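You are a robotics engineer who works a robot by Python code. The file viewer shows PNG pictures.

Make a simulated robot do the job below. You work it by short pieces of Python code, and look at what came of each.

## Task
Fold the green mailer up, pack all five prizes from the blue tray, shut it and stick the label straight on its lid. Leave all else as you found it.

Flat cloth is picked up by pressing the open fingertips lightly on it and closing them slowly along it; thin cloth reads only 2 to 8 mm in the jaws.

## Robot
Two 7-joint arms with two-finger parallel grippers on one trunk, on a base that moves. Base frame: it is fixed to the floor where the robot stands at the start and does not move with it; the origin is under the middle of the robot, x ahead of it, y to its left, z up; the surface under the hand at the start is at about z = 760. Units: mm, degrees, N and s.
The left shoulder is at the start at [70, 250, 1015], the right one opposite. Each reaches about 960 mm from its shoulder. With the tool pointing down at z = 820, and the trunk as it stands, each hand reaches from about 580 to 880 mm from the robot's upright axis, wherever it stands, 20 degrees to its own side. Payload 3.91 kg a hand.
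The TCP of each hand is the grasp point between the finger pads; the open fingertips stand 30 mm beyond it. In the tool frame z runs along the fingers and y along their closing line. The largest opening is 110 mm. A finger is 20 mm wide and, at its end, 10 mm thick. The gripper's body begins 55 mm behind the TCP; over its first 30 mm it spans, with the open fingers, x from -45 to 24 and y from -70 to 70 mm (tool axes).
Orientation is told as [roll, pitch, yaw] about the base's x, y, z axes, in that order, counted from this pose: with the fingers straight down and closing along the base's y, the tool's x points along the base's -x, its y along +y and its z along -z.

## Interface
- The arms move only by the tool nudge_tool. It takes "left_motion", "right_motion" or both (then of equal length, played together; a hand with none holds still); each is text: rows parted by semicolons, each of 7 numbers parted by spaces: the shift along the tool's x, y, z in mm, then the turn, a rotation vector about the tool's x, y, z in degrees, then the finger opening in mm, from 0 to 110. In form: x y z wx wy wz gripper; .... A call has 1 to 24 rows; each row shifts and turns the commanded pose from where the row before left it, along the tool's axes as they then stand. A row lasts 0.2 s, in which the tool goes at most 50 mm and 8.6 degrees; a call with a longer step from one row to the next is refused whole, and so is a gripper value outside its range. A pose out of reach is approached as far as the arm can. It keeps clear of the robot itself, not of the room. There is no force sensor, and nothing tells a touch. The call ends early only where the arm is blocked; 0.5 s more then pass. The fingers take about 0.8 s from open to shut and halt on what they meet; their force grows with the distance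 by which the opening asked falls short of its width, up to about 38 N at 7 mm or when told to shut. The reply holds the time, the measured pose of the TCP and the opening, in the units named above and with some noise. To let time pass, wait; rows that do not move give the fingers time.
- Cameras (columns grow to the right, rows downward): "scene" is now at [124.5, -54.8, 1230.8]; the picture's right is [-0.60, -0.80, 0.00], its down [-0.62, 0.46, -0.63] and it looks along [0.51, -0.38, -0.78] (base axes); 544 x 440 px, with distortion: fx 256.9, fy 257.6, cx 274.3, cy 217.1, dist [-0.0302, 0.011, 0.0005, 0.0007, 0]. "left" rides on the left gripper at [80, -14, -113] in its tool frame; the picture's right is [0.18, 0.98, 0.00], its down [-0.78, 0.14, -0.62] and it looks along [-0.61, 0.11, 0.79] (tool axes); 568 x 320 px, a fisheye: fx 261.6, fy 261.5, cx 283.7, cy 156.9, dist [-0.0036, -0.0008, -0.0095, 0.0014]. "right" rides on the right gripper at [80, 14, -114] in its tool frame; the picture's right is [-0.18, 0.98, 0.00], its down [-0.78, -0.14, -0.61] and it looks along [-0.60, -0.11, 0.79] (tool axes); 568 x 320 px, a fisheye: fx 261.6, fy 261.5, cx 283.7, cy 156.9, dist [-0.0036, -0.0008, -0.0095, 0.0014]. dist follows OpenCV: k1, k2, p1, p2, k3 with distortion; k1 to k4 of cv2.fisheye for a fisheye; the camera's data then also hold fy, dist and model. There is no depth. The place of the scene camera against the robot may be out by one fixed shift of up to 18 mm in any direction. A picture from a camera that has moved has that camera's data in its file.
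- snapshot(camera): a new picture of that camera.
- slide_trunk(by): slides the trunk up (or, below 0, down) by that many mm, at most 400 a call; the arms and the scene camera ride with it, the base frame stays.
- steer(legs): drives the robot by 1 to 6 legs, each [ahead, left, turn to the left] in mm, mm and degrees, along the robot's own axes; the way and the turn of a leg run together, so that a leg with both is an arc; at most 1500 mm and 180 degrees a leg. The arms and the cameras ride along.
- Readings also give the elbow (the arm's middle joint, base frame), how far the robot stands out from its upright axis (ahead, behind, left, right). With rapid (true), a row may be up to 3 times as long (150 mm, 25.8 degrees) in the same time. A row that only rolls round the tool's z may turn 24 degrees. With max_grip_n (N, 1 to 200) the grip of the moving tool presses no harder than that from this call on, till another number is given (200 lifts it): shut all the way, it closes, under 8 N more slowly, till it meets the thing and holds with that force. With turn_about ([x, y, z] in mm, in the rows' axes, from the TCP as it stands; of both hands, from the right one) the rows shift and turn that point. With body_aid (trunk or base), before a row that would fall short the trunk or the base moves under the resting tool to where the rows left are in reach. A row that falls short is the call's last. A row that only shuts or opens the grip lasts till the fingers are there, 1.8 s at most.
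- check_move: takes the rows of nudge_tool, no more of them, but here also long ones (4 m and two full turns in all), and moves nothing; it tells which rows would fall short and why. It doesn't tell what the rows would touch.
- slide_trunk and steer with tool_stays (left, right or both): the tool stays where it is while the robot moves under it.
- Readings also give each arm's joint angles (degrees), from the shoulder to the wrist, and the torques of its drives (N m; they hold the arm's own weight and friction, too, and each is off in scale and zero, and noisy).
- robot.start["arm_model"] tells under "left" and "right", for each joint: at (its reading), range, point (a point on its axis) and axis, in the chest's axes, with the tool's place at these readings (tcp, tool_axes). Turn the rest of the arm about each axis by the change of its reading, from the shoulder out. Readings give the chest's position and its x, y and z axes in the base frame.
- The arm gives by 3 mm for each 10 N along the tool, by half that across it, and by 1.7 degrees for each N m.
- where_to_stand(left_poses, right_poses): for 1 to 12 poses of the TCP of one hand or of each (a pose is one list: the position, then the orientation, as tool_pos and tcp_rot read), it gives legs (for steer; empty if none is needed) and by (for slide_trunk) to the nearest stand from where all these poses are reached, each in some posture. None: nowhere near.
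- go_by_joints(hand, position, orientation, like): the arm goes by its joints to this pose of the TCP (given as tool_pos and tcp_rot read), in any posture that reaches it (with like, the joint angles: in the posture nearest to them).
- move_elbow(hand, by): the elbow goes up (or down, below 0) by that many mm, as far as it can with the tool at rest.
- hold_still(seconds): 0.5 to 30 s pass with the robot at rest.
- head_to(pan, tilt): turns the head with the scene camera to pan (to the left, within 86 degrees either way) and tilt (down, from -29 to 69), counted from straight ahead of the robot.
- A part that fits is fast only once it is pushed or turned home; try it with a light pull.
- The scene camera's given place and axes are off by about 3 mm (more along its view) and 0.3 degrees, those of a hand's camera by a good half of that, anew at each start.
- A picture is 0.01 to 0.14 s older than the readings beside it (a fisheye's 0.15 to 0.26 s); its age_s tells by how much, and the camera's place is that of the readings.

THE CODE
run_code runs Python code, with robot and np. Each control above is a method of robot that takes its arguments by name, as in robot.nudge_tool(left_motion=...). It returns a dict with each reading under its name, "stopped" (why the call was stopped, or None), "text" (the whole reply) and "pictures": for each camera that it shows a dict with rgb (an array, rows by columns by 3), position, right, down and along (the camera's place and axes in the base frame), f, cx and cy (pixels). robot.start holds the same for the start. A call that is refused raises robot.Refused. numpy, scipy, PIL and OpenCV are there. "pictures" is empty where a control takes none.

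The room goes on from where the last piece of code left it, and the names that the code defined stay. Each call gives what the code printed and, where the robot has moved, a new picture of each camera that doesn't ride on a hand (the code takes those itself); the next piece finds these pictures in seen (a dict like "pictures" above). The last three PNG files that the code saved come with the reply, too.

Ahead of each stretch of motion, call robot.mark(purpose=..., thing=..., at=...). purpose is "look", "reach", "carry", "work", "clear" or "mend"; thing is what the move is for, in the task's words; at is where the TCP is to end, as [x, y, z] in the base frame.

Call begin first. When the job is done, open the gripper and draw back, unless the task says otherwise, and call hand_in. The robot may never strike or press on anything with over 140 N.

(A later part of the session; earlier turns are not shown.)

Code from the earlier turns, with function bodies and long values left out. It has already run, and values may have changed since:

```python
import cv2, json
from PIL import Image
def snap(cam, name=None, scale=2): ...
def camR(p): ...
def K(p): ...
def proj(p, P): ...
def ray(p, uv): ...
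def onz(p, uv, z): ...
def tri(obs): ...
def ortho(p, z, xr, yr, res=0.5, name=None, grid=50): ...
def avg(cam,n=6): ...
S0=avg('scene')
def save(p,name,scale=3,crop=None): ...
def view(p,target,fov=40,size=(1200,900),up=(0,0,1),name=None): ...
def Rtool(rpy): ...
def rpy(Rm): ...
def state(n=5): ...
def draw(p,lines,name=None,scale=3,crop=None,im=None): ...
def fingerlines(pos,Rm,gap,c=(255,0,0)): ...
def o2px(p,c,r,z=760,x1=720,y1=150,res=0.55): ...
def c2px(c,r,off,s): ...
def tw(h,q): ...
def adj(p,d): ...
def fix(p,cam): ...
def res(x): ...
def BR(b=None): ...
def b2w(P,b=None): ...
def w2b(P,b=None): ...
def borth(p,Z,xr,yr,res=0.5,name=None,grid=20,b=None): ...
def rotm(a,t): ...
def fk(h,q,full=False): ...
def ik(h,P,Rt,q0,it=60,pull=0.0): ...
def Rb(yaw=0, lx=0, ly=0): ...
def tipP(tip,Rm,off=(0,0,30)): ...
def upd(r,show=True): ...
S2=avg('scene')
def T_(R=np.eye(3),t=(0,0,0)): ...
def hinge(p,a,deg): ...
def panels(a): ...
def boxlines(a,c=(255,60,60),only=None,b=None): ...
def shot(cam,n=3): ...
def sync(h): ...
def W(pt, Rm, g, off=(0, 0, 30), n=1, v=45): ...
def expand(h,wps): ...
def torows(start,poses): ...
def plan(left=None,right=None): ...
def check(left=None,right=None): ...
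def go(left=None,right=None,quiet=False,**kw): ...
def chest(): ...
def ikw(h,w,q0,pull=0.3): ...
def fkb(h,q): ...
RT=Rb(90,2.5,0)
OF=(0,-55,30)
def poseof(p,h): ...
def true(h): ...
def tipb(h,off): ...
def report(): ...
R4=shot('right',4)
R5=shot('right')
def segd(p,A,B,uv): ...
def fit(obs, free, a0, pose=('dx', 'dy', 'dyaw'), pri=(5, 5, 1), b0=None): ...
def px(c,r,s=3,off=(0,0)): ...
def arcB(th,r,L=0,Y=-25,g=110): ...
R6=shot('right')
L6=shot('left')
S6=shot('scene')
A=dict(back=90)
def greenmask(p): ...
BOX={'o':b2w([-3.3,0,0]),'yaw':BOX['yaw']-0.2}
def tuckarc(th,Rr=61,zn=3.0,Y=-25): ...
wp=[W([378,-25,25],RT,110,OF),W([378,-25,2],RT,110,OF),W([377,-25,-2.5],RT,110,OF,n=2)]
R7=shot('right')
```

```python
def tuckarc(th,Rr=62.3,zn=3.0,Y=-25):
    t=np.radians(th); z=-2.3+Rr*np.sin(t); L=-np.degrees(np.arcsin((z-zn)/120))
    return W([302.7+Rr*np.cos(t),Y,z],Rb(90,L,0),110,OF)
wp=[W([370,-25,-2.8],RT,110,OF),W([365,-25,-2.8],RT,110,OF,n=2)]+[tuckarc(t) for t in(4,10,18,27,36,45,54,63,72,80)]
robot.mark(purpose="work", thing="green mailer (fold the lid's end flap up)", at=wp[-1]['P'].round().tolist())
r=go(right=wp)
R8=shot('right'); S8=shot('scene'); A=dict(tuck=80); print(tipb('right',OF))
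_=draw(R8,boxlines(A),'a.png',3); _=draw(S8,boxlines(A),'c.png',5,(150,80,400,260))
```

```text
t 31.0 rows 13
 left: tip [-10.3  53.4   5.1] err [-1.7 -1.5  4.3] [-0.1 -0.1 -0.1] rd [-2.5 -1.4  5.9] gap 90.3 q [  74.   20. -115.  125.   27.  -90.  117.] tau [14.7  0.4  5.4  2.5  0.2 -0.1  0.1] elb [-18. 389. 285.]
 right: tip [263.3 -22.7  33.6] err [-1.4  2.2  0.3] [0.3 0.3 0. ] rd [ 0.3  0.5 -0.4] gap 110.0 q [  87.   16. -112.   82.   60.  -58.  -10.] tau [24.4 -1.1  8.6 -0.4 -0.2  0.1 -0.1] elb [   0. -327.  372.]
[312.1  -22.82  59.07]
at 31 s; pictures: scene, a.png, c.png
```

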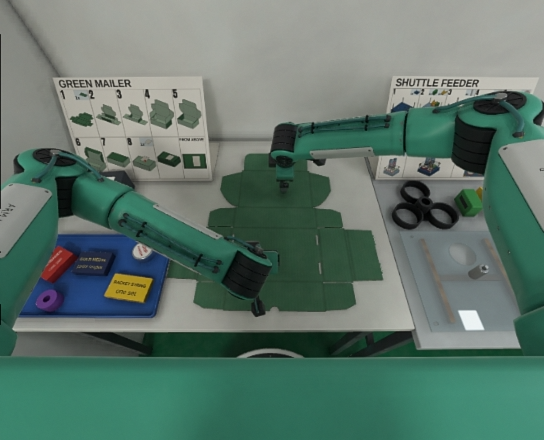

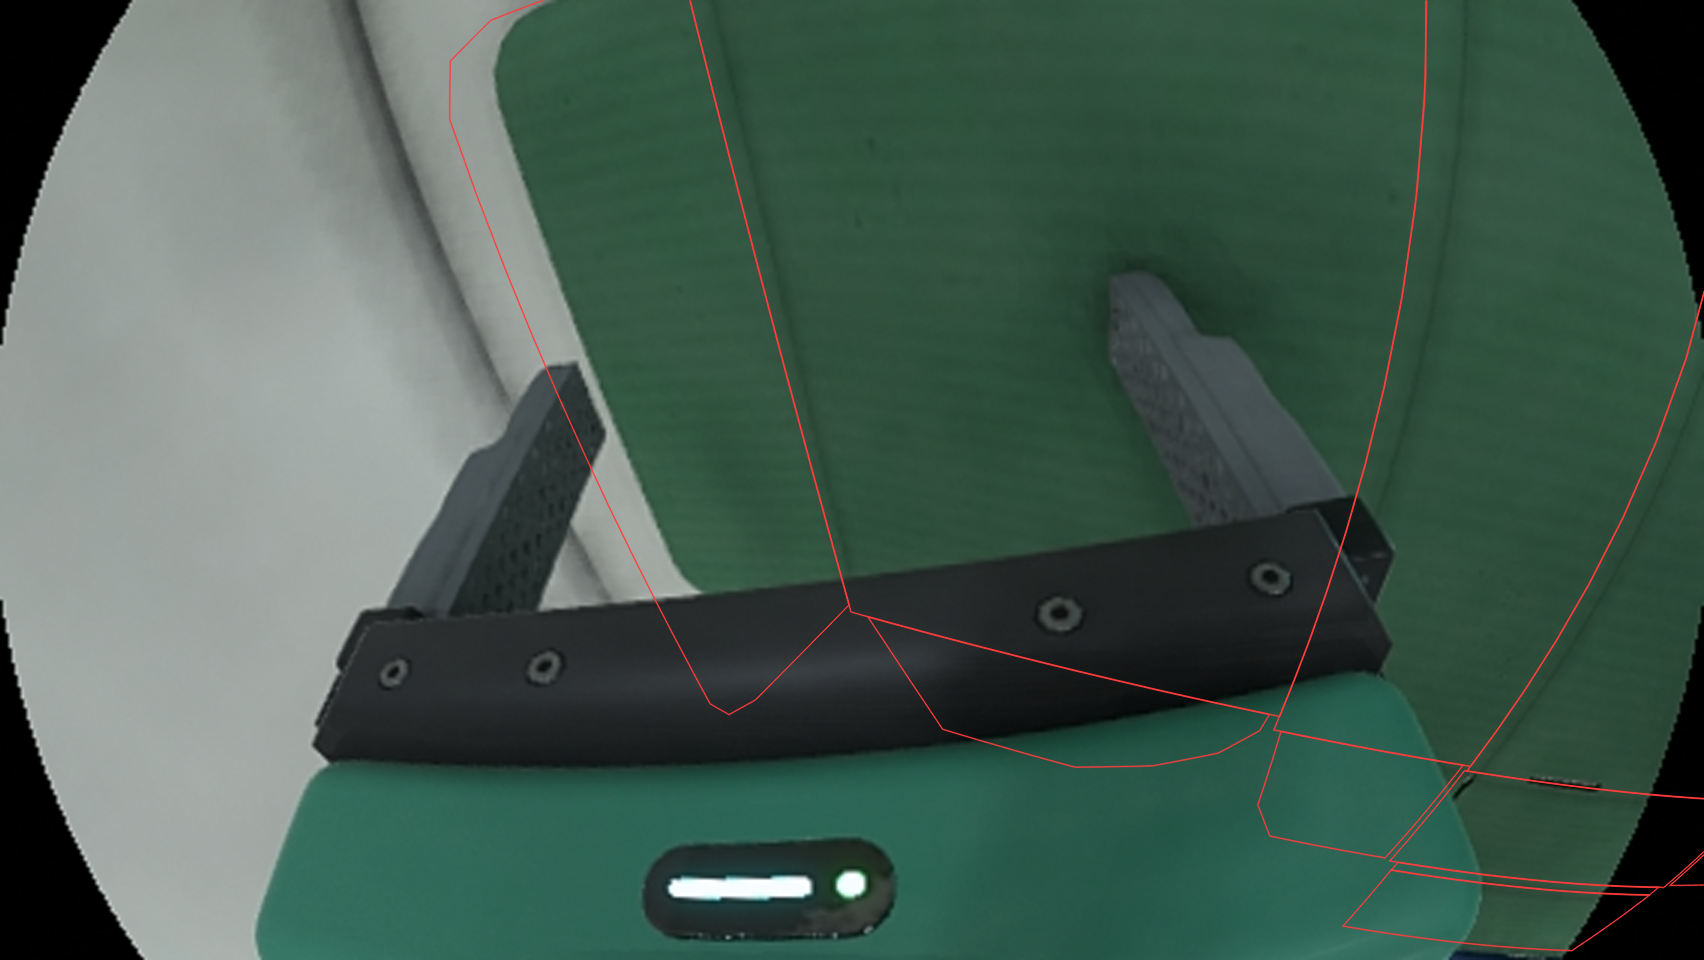

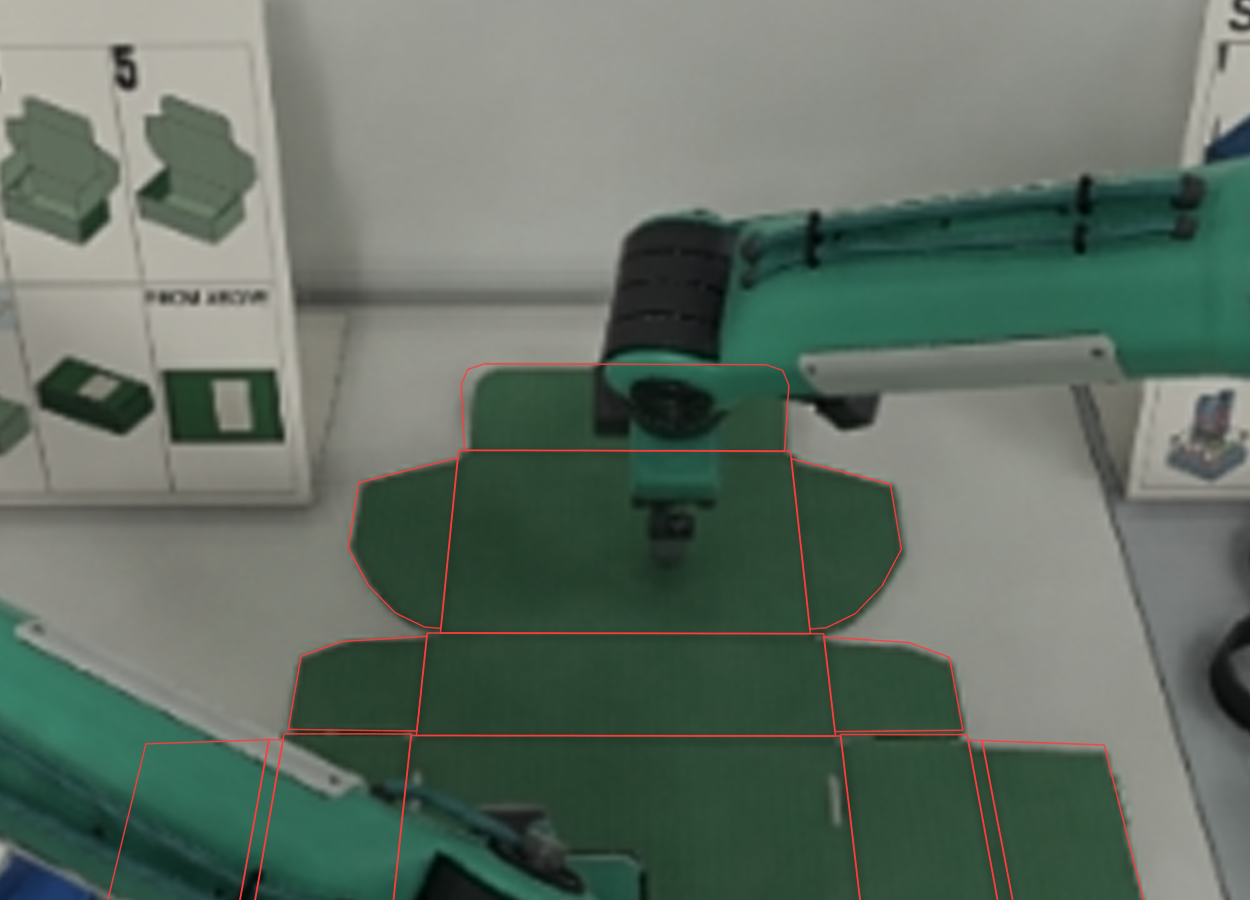

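```python
obs=[(R8,'tuck',(3,4),px(520,175)),(R8,'tuck',(3,4),px(665,540)),(R8,'tuck',(0,7),px(735,90)),(R8,'tuck',(0,7),px(838,520)),
     (R8,'lid',(0,3),px(1463,100)),(R8,'lid',(0,3),px(1392,460)),(R8,'base',(1,2),px(1640,510)),
     (S8,'tuck',(3,4),px(540,367,5,(150,80))),(S8,'tuck',(6,7),px(472,400,5,(150,80))),(S8,'lid',(0,3),px(520,634,5,(150,80))),(S8,'base',(1,2),px(520,737,5,(150,80))),(S8,'iR',2,px(1105,746,5,(150,80)))]
for t0 in(10,35):
    a,b=fit(obs,['back','lid','tuck'],dict(back=0,lid=0,tuck=t0),pri=(3,1,0.3))
_=draw(R8,boxlines(a,b=b),'a.png',3); _=draw(S8,boxlines(a,b=b),'c.png',5,(150,80,400,260)); save(S8,'b.png',8,(200,130,350,230))
```

```text
{'back': np.float64(7.2), 'lid': np.float64(-11.1), 'tuck': np.float64(23.2), 'dx': np.float64(-4.1), 'dy': np.float64(-0.0), 'dyaw': np.float64(-0.2)} res [-0.  -0.  -0.5  0.6 -1.   0.9 -0.3  0.4 -0.4 -1.   0.8  0.2  1.2]
{'back': np.float64(7.2), 'lid': np.float64(-11.2), 'tuck': np.float64(23.2), 'dx': np.float64(-4.1), 'dy': np.float64(-0.0), 'dyaw': np.float64(-0.2)} res [-0.  -0.  -0.5  0.6 -1.   0.9 -0.4  0.4 -0.4 -1.   0.8  0.2  1.2]
at 31 s; pictures: a.png, c.png, b.png
```

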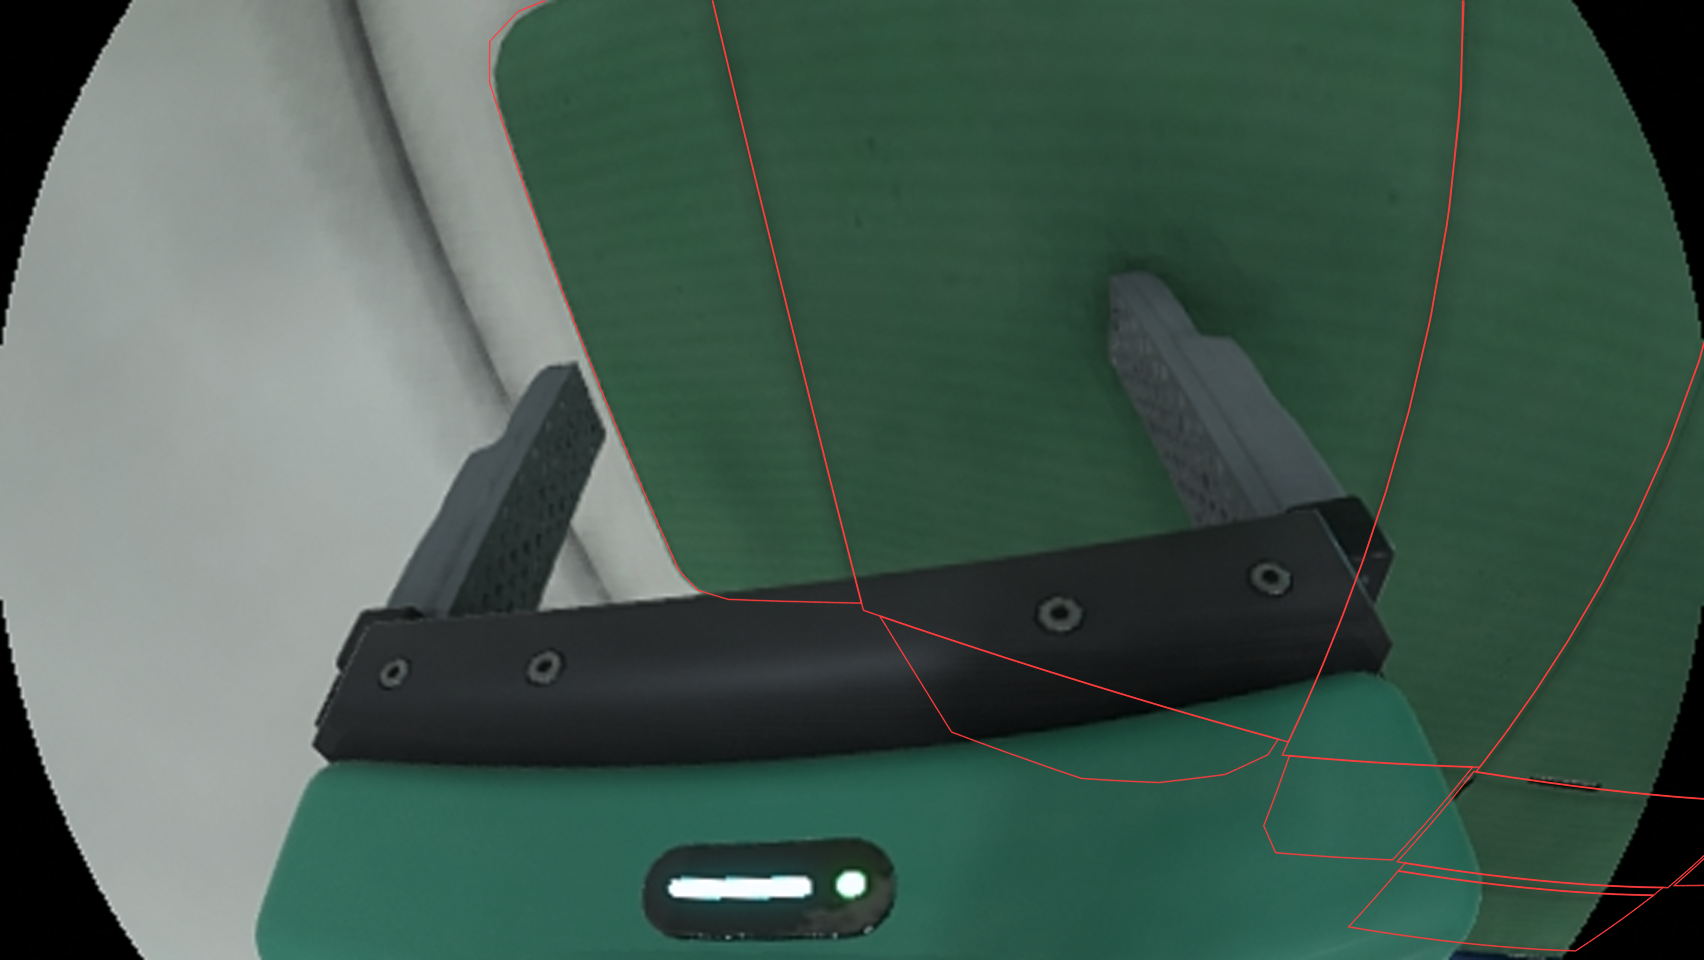

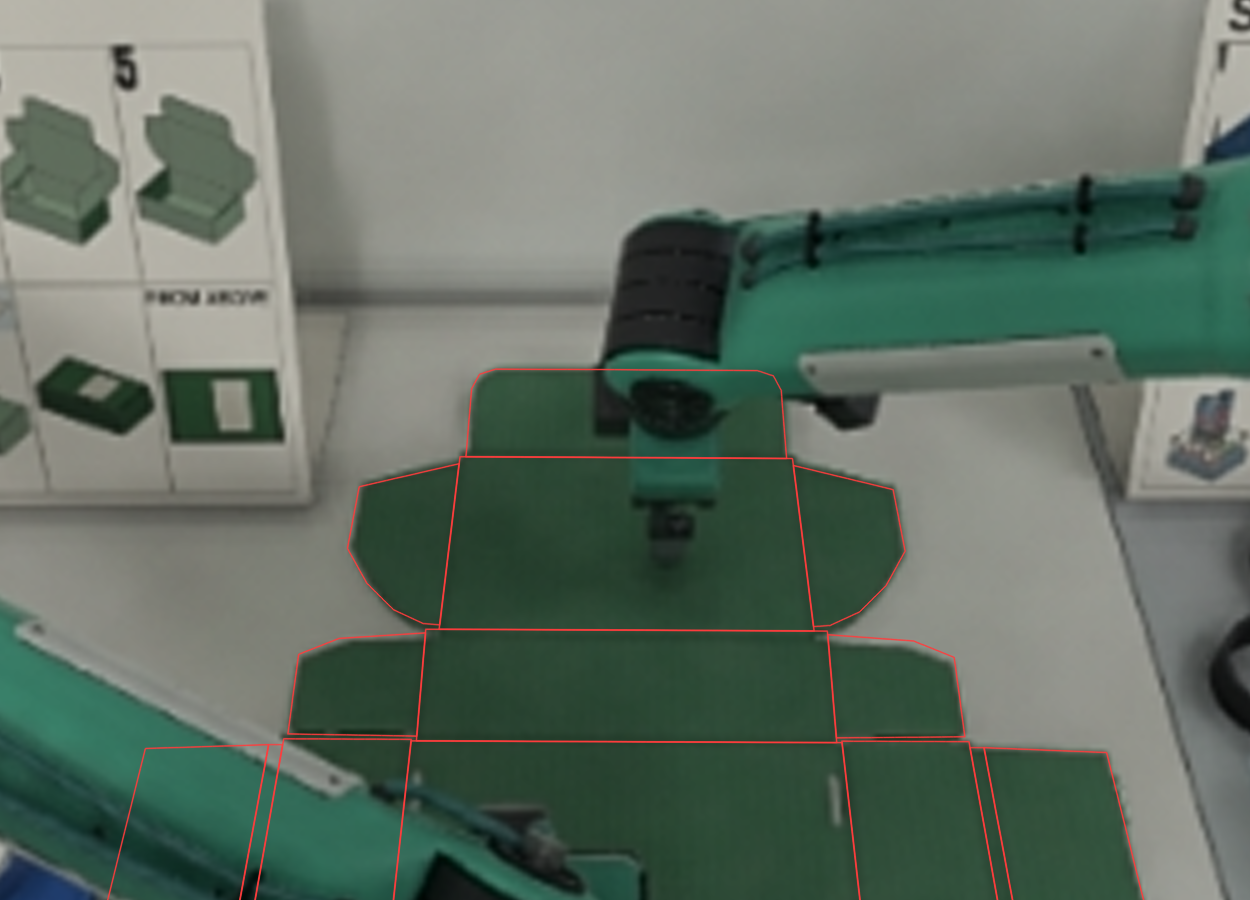

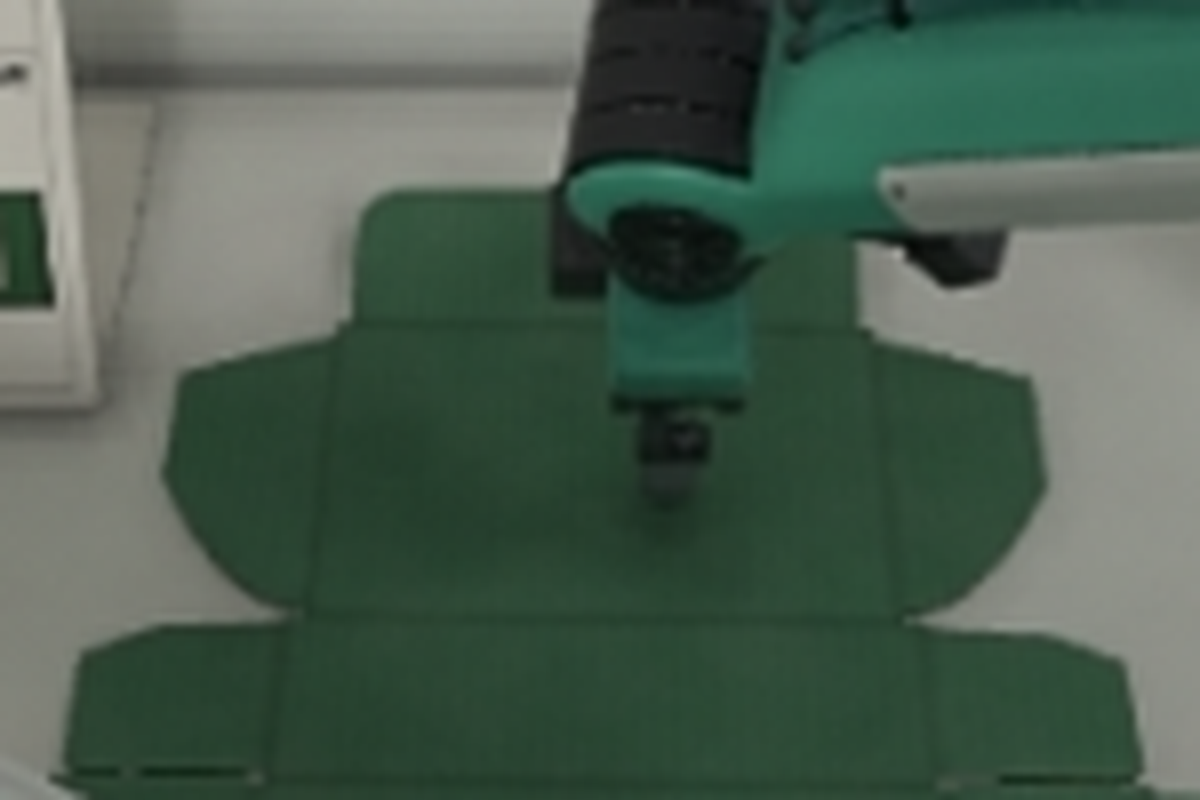

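```python
def arcE(th,r,L=2,Y=-25,dz=20):
    t=np.radians(th); return W([77+r*np.cos(t),Y,r*np.sin(t)],Rb(90,L,0),110,(0,-55,30-dz))
wp=[W([360,-25,48],Rb(90,-12,0),110,OF),W([375,-25,26],Rb(90,-3,0),110,OF),W([373,-25,2],RT,110,OF)]
robot.mark(purpose="reach", thing="green mailer (raised edge of the lid's flap)", at=wp[-1]['P'].round().tolist())
r=go(right=wp,quiet=True)
R9=shot('right'); _=draw(R9,boxlines(dict(tuck=20)),'b.png',2)
wp=[arcE(4.4,288),arcE(5.5,285),arcE(9,282.5),arcE(15,280),arcE(22,278),arcE(30,276)]
robot.mark(purpose="work", thing="green mailer (raise the lid and back wall)", at=arcE(90,258,0)['P'].round().tolist())
r=go(right=wp)
R10=shot('right'); _=draw(R10,boxlines(dict(back=22,tuck=40)),'a.png',3)
```

```text
t 34.4 rows 6
 left: tip [-11.5  53.8   3.5] err [-2.9 -1.   2.7] [-0.1 -0.1 -0.3] rd [-2.4 -1.4  5.9] gap 90.2 q [  74.   20. -115.  125.   26.  -90.  117.] tau [14.2 -0.2  5.1  1.5  0.4  0.1  0.2] elb [-21. 387. 288.]
 right: tip [260.  -23.5 121.2] err [-0.6  1.4  1.3] [ 0.1 -0.5 -0.3] rd [ 0.3 -1.6  2.1] gap 110.0 q [  90.   11. -102.   61.   97.  -81.  -41.] tau [24.9 -1.1  7.5  1.3  1.2 -0.7 -0. ] elb [  10. -291.  401.]
at 34 s; pictures: scene, b.png, a.png
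```

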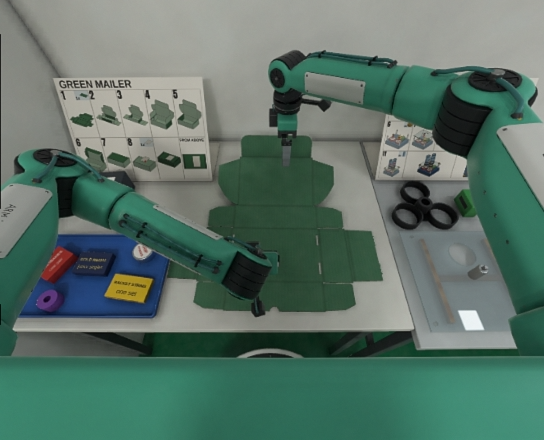

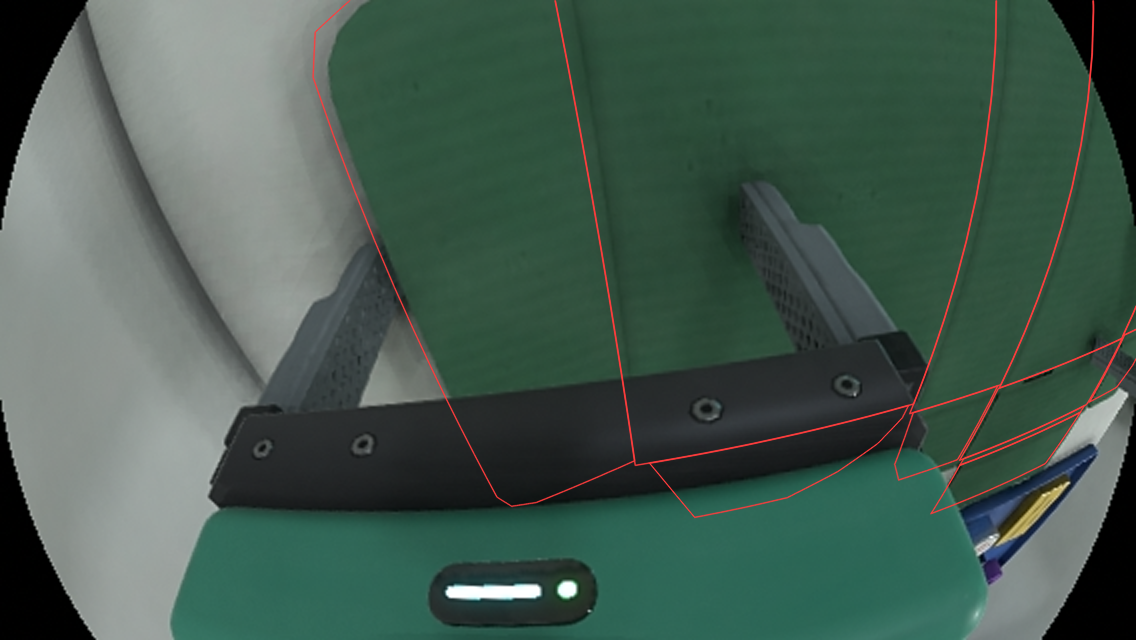

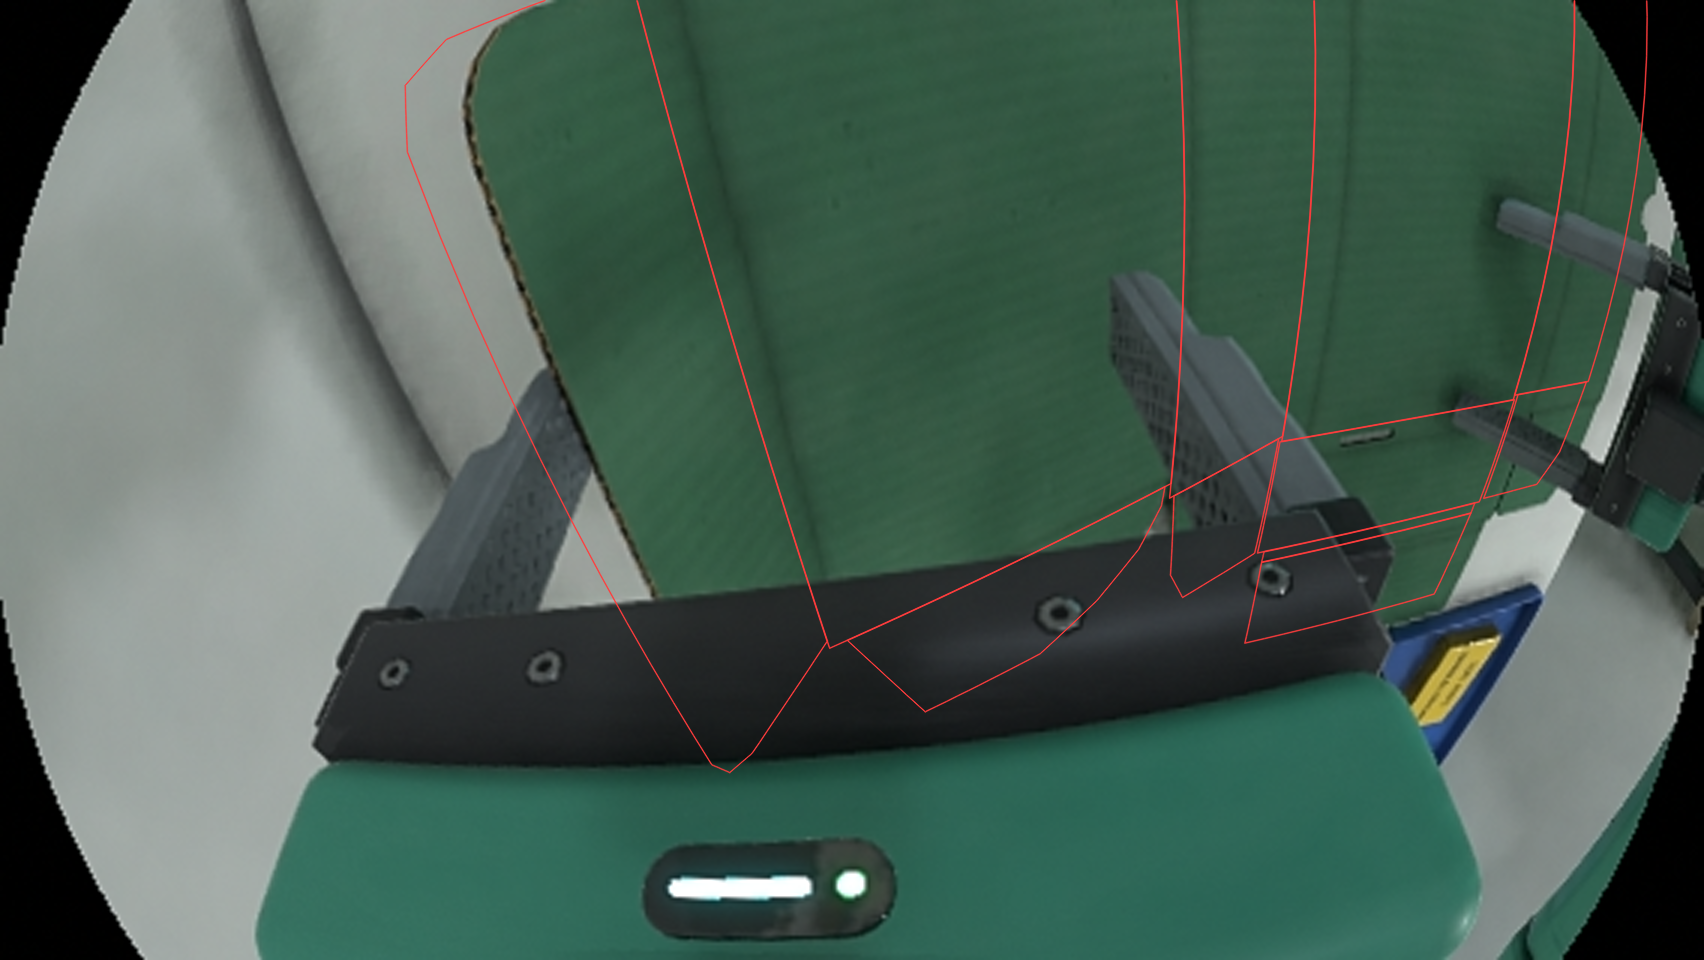

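```python
S10=shot('scene'); L10=shot('left'); R10b=shot('right')
A=dict(back=22,tuck=30)
_=draw(S10,boxlines(A),'a.png',5,(150,100,400,330)); _=draw(L10,boxlines(A),'b.png',2); _=draw(R10b,boxlines(A),'c.png',2)
```

```text
at 34 s; pictures: a.png, b.png, c.png
```

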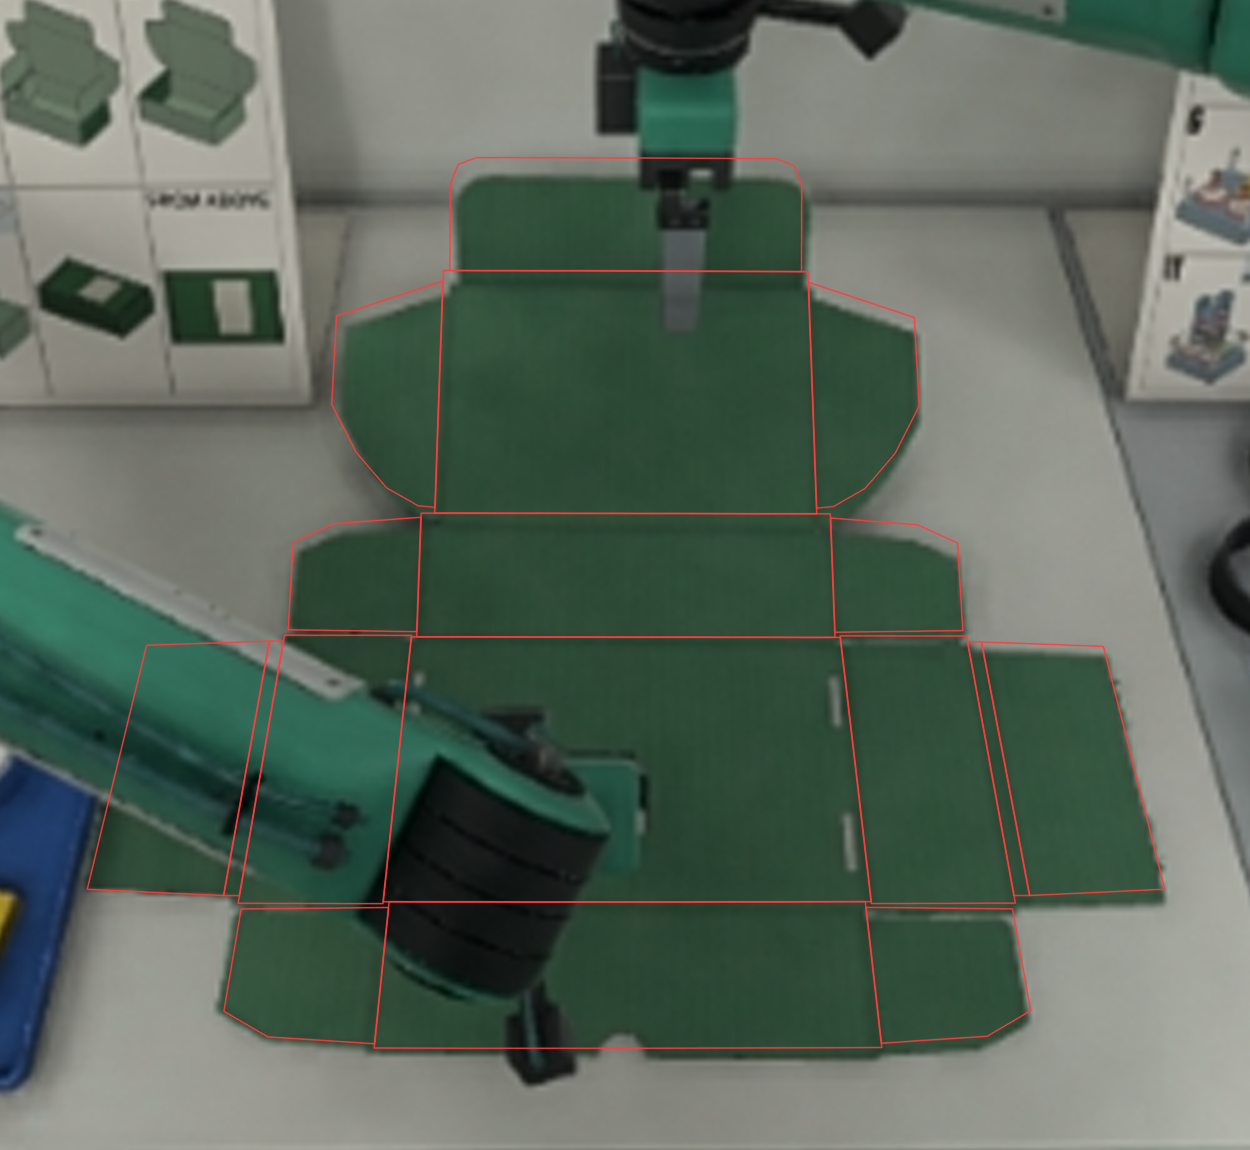

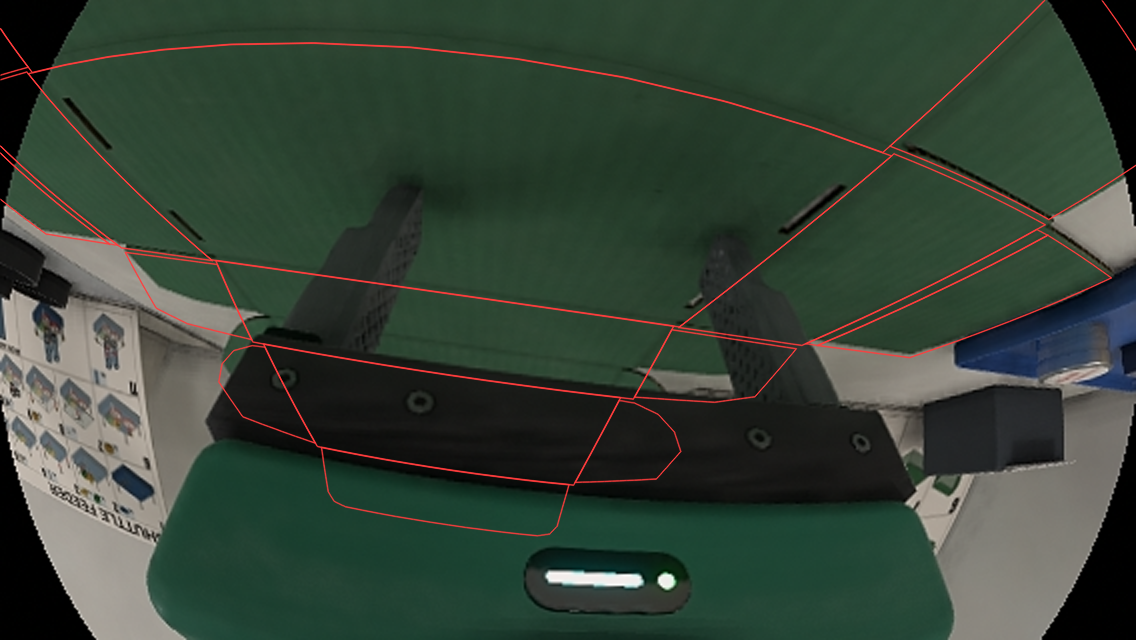

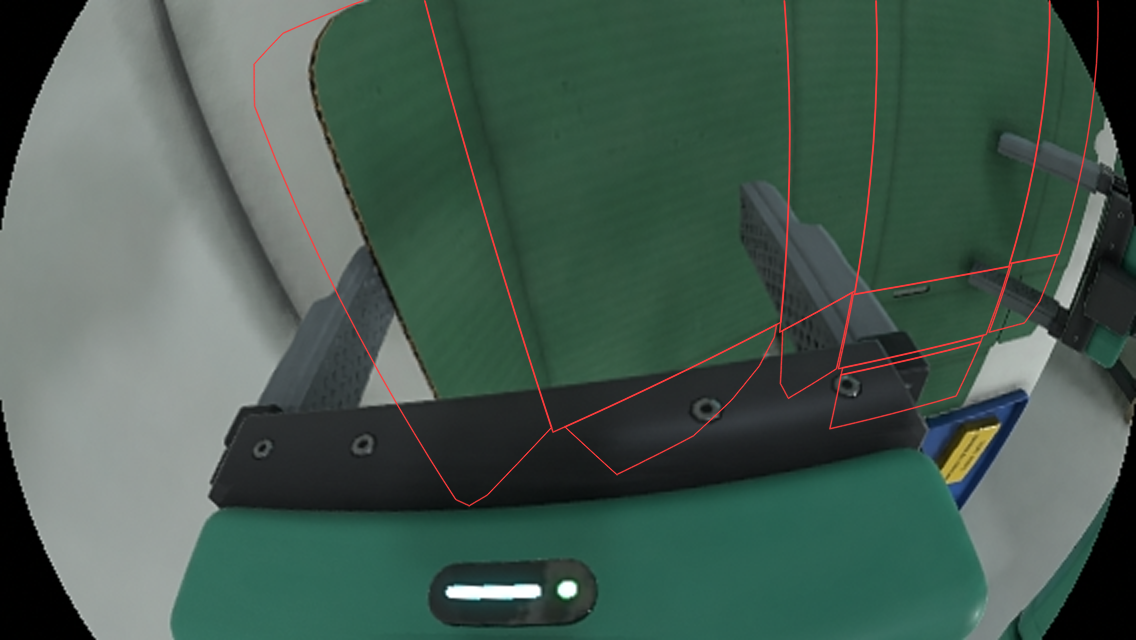

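```python
BOX={'o':b2w([-3.5,-0.5,0]),'yaw':BOX['yaw']-0.4}
def arcT(th,r,L=0,Y=-25,dz=0,g=110):
    t=np.radians(th); return W([77+r*np.cos(t),Y,r*np.sin(t)],Rb(90,L,0),g,(0,-g/2,30-dz))
wp=[arcT(33,276,6,dz=10),arcT(39,277,10,dz=10),arcT(46,277,14,dz=10),arcT(53,274,16,dz=10),arcT(60,268,16,dz=10),arcT(68,260,14,dz=10),arcT(76,250,9,dz=10),arcT(84,240,4,dz=5),arcT(92,235,0)]
check(right=wp)
r=go(right=wp)
R11=shot('right'); S11=shot('scene'); L11=shot('left'); A=dict(back=75,lid=20,tuck=20)
_=draw(R11,boxlines(A),'a.png',3); _=draw(S11,boxlines(A),'b.png',4,(110,40,440,340)); _=draw(L11,boxlines(A),'c.png',2)
```

```text
9 rows: every row is in reach
t 37.3 rows 9
 left: tip [-8.1 54.1  3.5] err [-2.5 -1.2  2.7] [-0.1 -0.1 -0.3] rd [-2.  -1.5  5.9] gap 90.2 q [  74.   20. -116.  125.   26.  -90.  117.] tau [14.1 -0.2  4.1  1.2  0.4  0.2  0.3] elb [-21. 389. 287.]
 right: tip [ 10.9 -23.  234. ] err [-2.8  1.9 -0.9] [ 0.2  0.2 -0. ] rd [-0.5  0.2  0. ] gap 110.0 q [103.  26. -97. 116. 100. -84.  -2.] tau [19.4 -1.   8.7 -1.5  0.1 -0.1 -0. ] elb [ -22. -394.  485.]
at 37 s; pictures: scene, a.png, b.png, c.png
```

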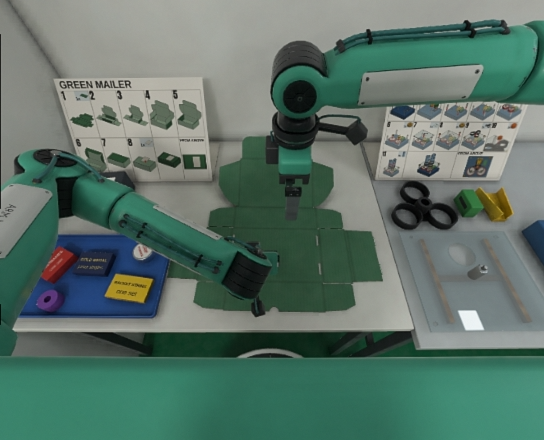

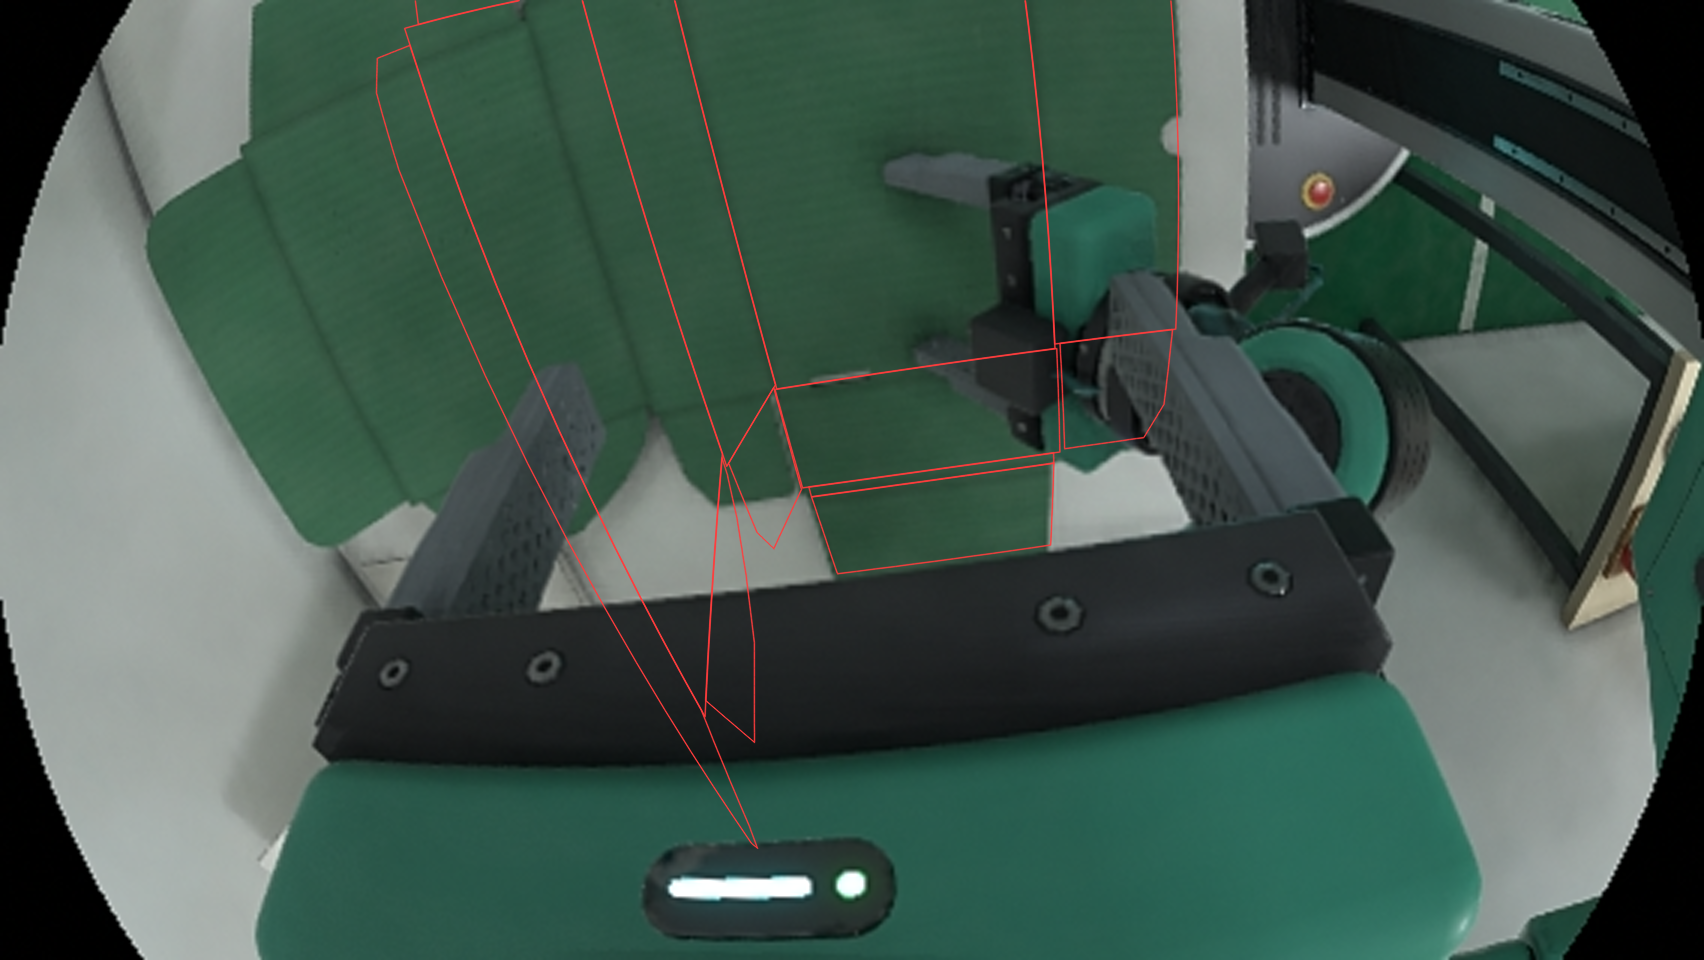

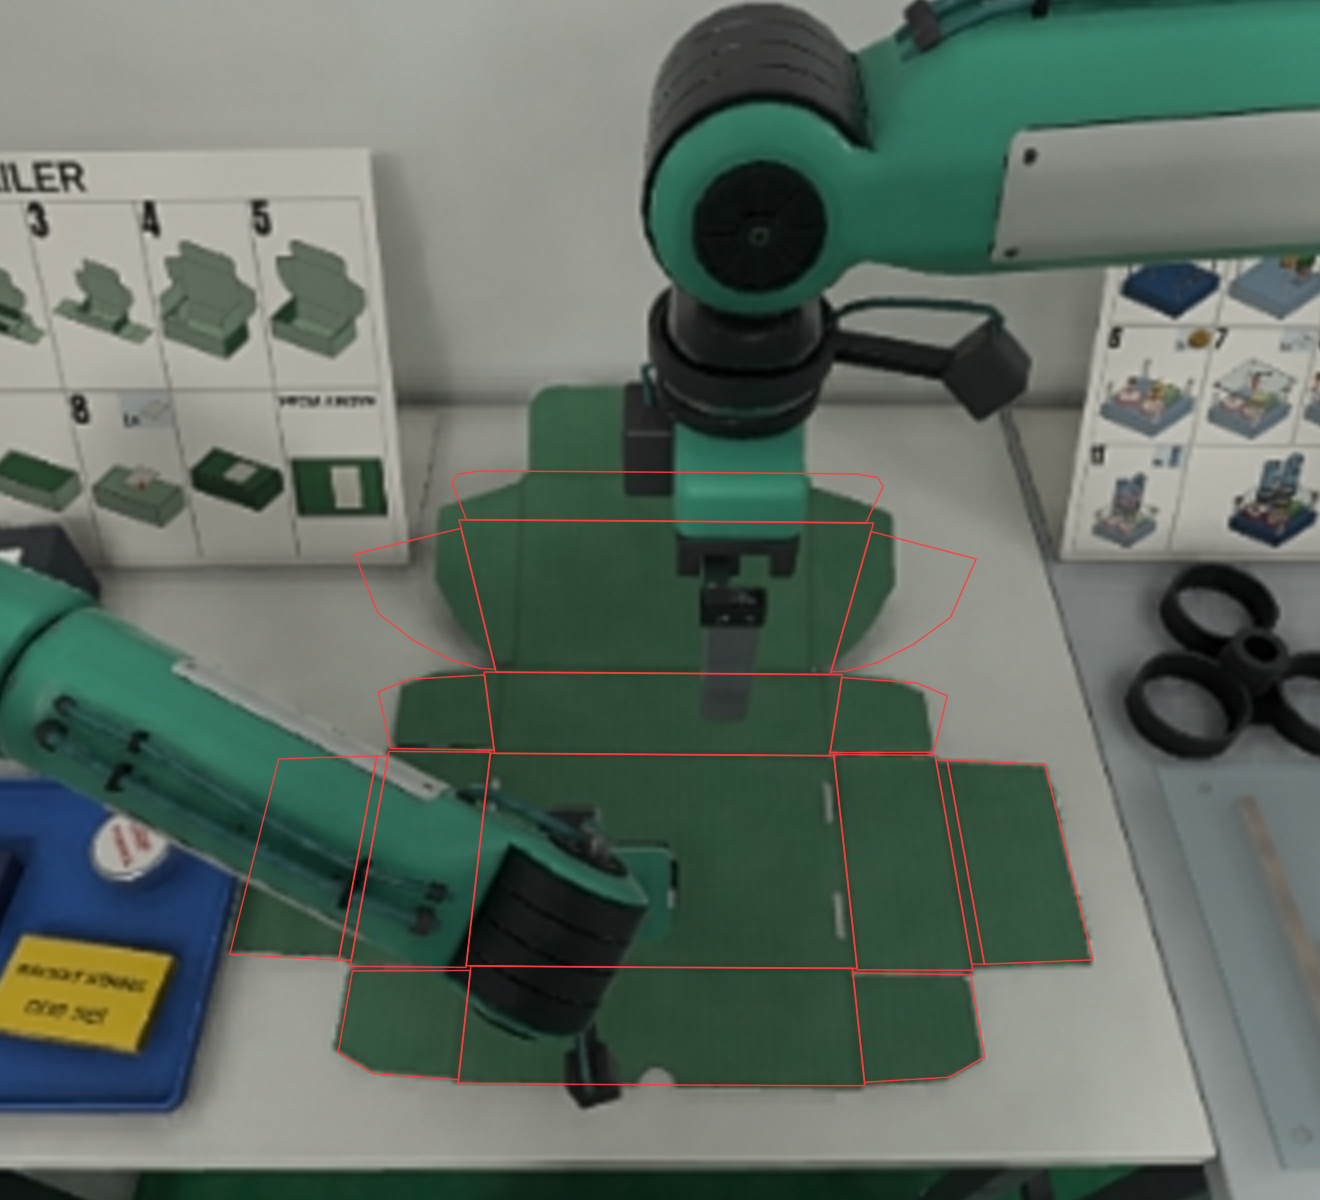

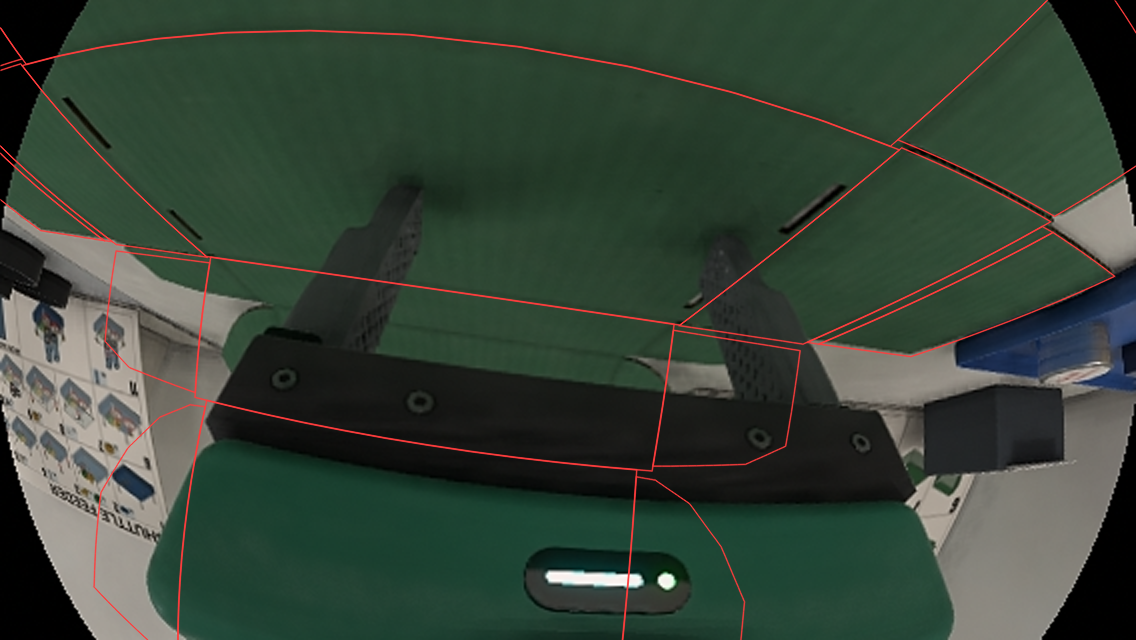

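```python
o4=(110,40)
obs=[(R11,'tuck',(3,4),px(165,300)),(R11,'tuck',(3,4),px(275,490)),(R11,'lid',1,px(241,146)),(R11,'lid',2,px(408,503)),
     (R11,'lid',(0,3),px(545,100)),(R11,'lid',(0,3),px(635,370)),(R11,'eBL',1,px(797,495)),(R11,'eBL',2,px(722,507)),(R11,'iL',2,px(835,579)),(R11,'iL',3,px(1047,549)),
     (S11,'tuck',(3,4),px(580,386,4,o4)),(S11,'wL',5,px(440,508,4,o4)),(S11,'wR',5,px(893,515,4,o4)),(S11,'eBR',2,px(920,688,4,o4)),(S11,'iR',2,px(1046,765,4,o4)),(S11,'iR',3,px(1092,962,4,o4)),(S11,'eFL',2,px(334,1049,4,o4))]
a,b=fit(obs,['back','lid','tuck'],dict(back=3,lid=20,tuck=15),pri=(3,2,0.5))
_=draw(R11,boxlines(a,b=b),'a.png',3); _=draw(S11,boxlines(a,b=b),'b.png',4,(110,40,440,340))
S2f=fix(S2,'scene')
print('poster BL',w2b(onz(S2f,px(1127,540),760)),'BR',w2b(onz(S2f,px(1500,540),760)))
X,e=tri([(S2f,px(1173,234)),(fix(S0,'scene'),px(893,58))]); print('poster TL',w2b(X),e)
print('own poster BR',w2b(onz(S2f,px(636,544),760)))
```

```text
{'back': np.float64(7.4), 'lid': np.float64(14.7), 'tuck': np.float64(20.6), 'dx': np.float64(-0.7), 'dy': np.float64(2.6), 'dyaw': np.float64(-0.3)} res [ 0.5 -0.7 -1.2 -0.1  0.4 -0.8 -0.1  0.1 -0.  -2.  -1.9 -0.2  0.5 -1.1  0.7 -0.4  0.3 -1.3  0.  -1.3 -0.4  0.2  0.3 -1.   0.3 -0.9  0.1 -0.4  0.7]
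poster BL [[ 272.68 -333.23   -2.51]] BR [[ 278.83 -758.     -2.51]]
poster TL [ 415.54 -321.7   262.68] [2.478122412920151, 2.478122412920199]
own poster BR [[261.59 206.94  -2.51]]
at 37 s; pictures: a.png, b.png
```

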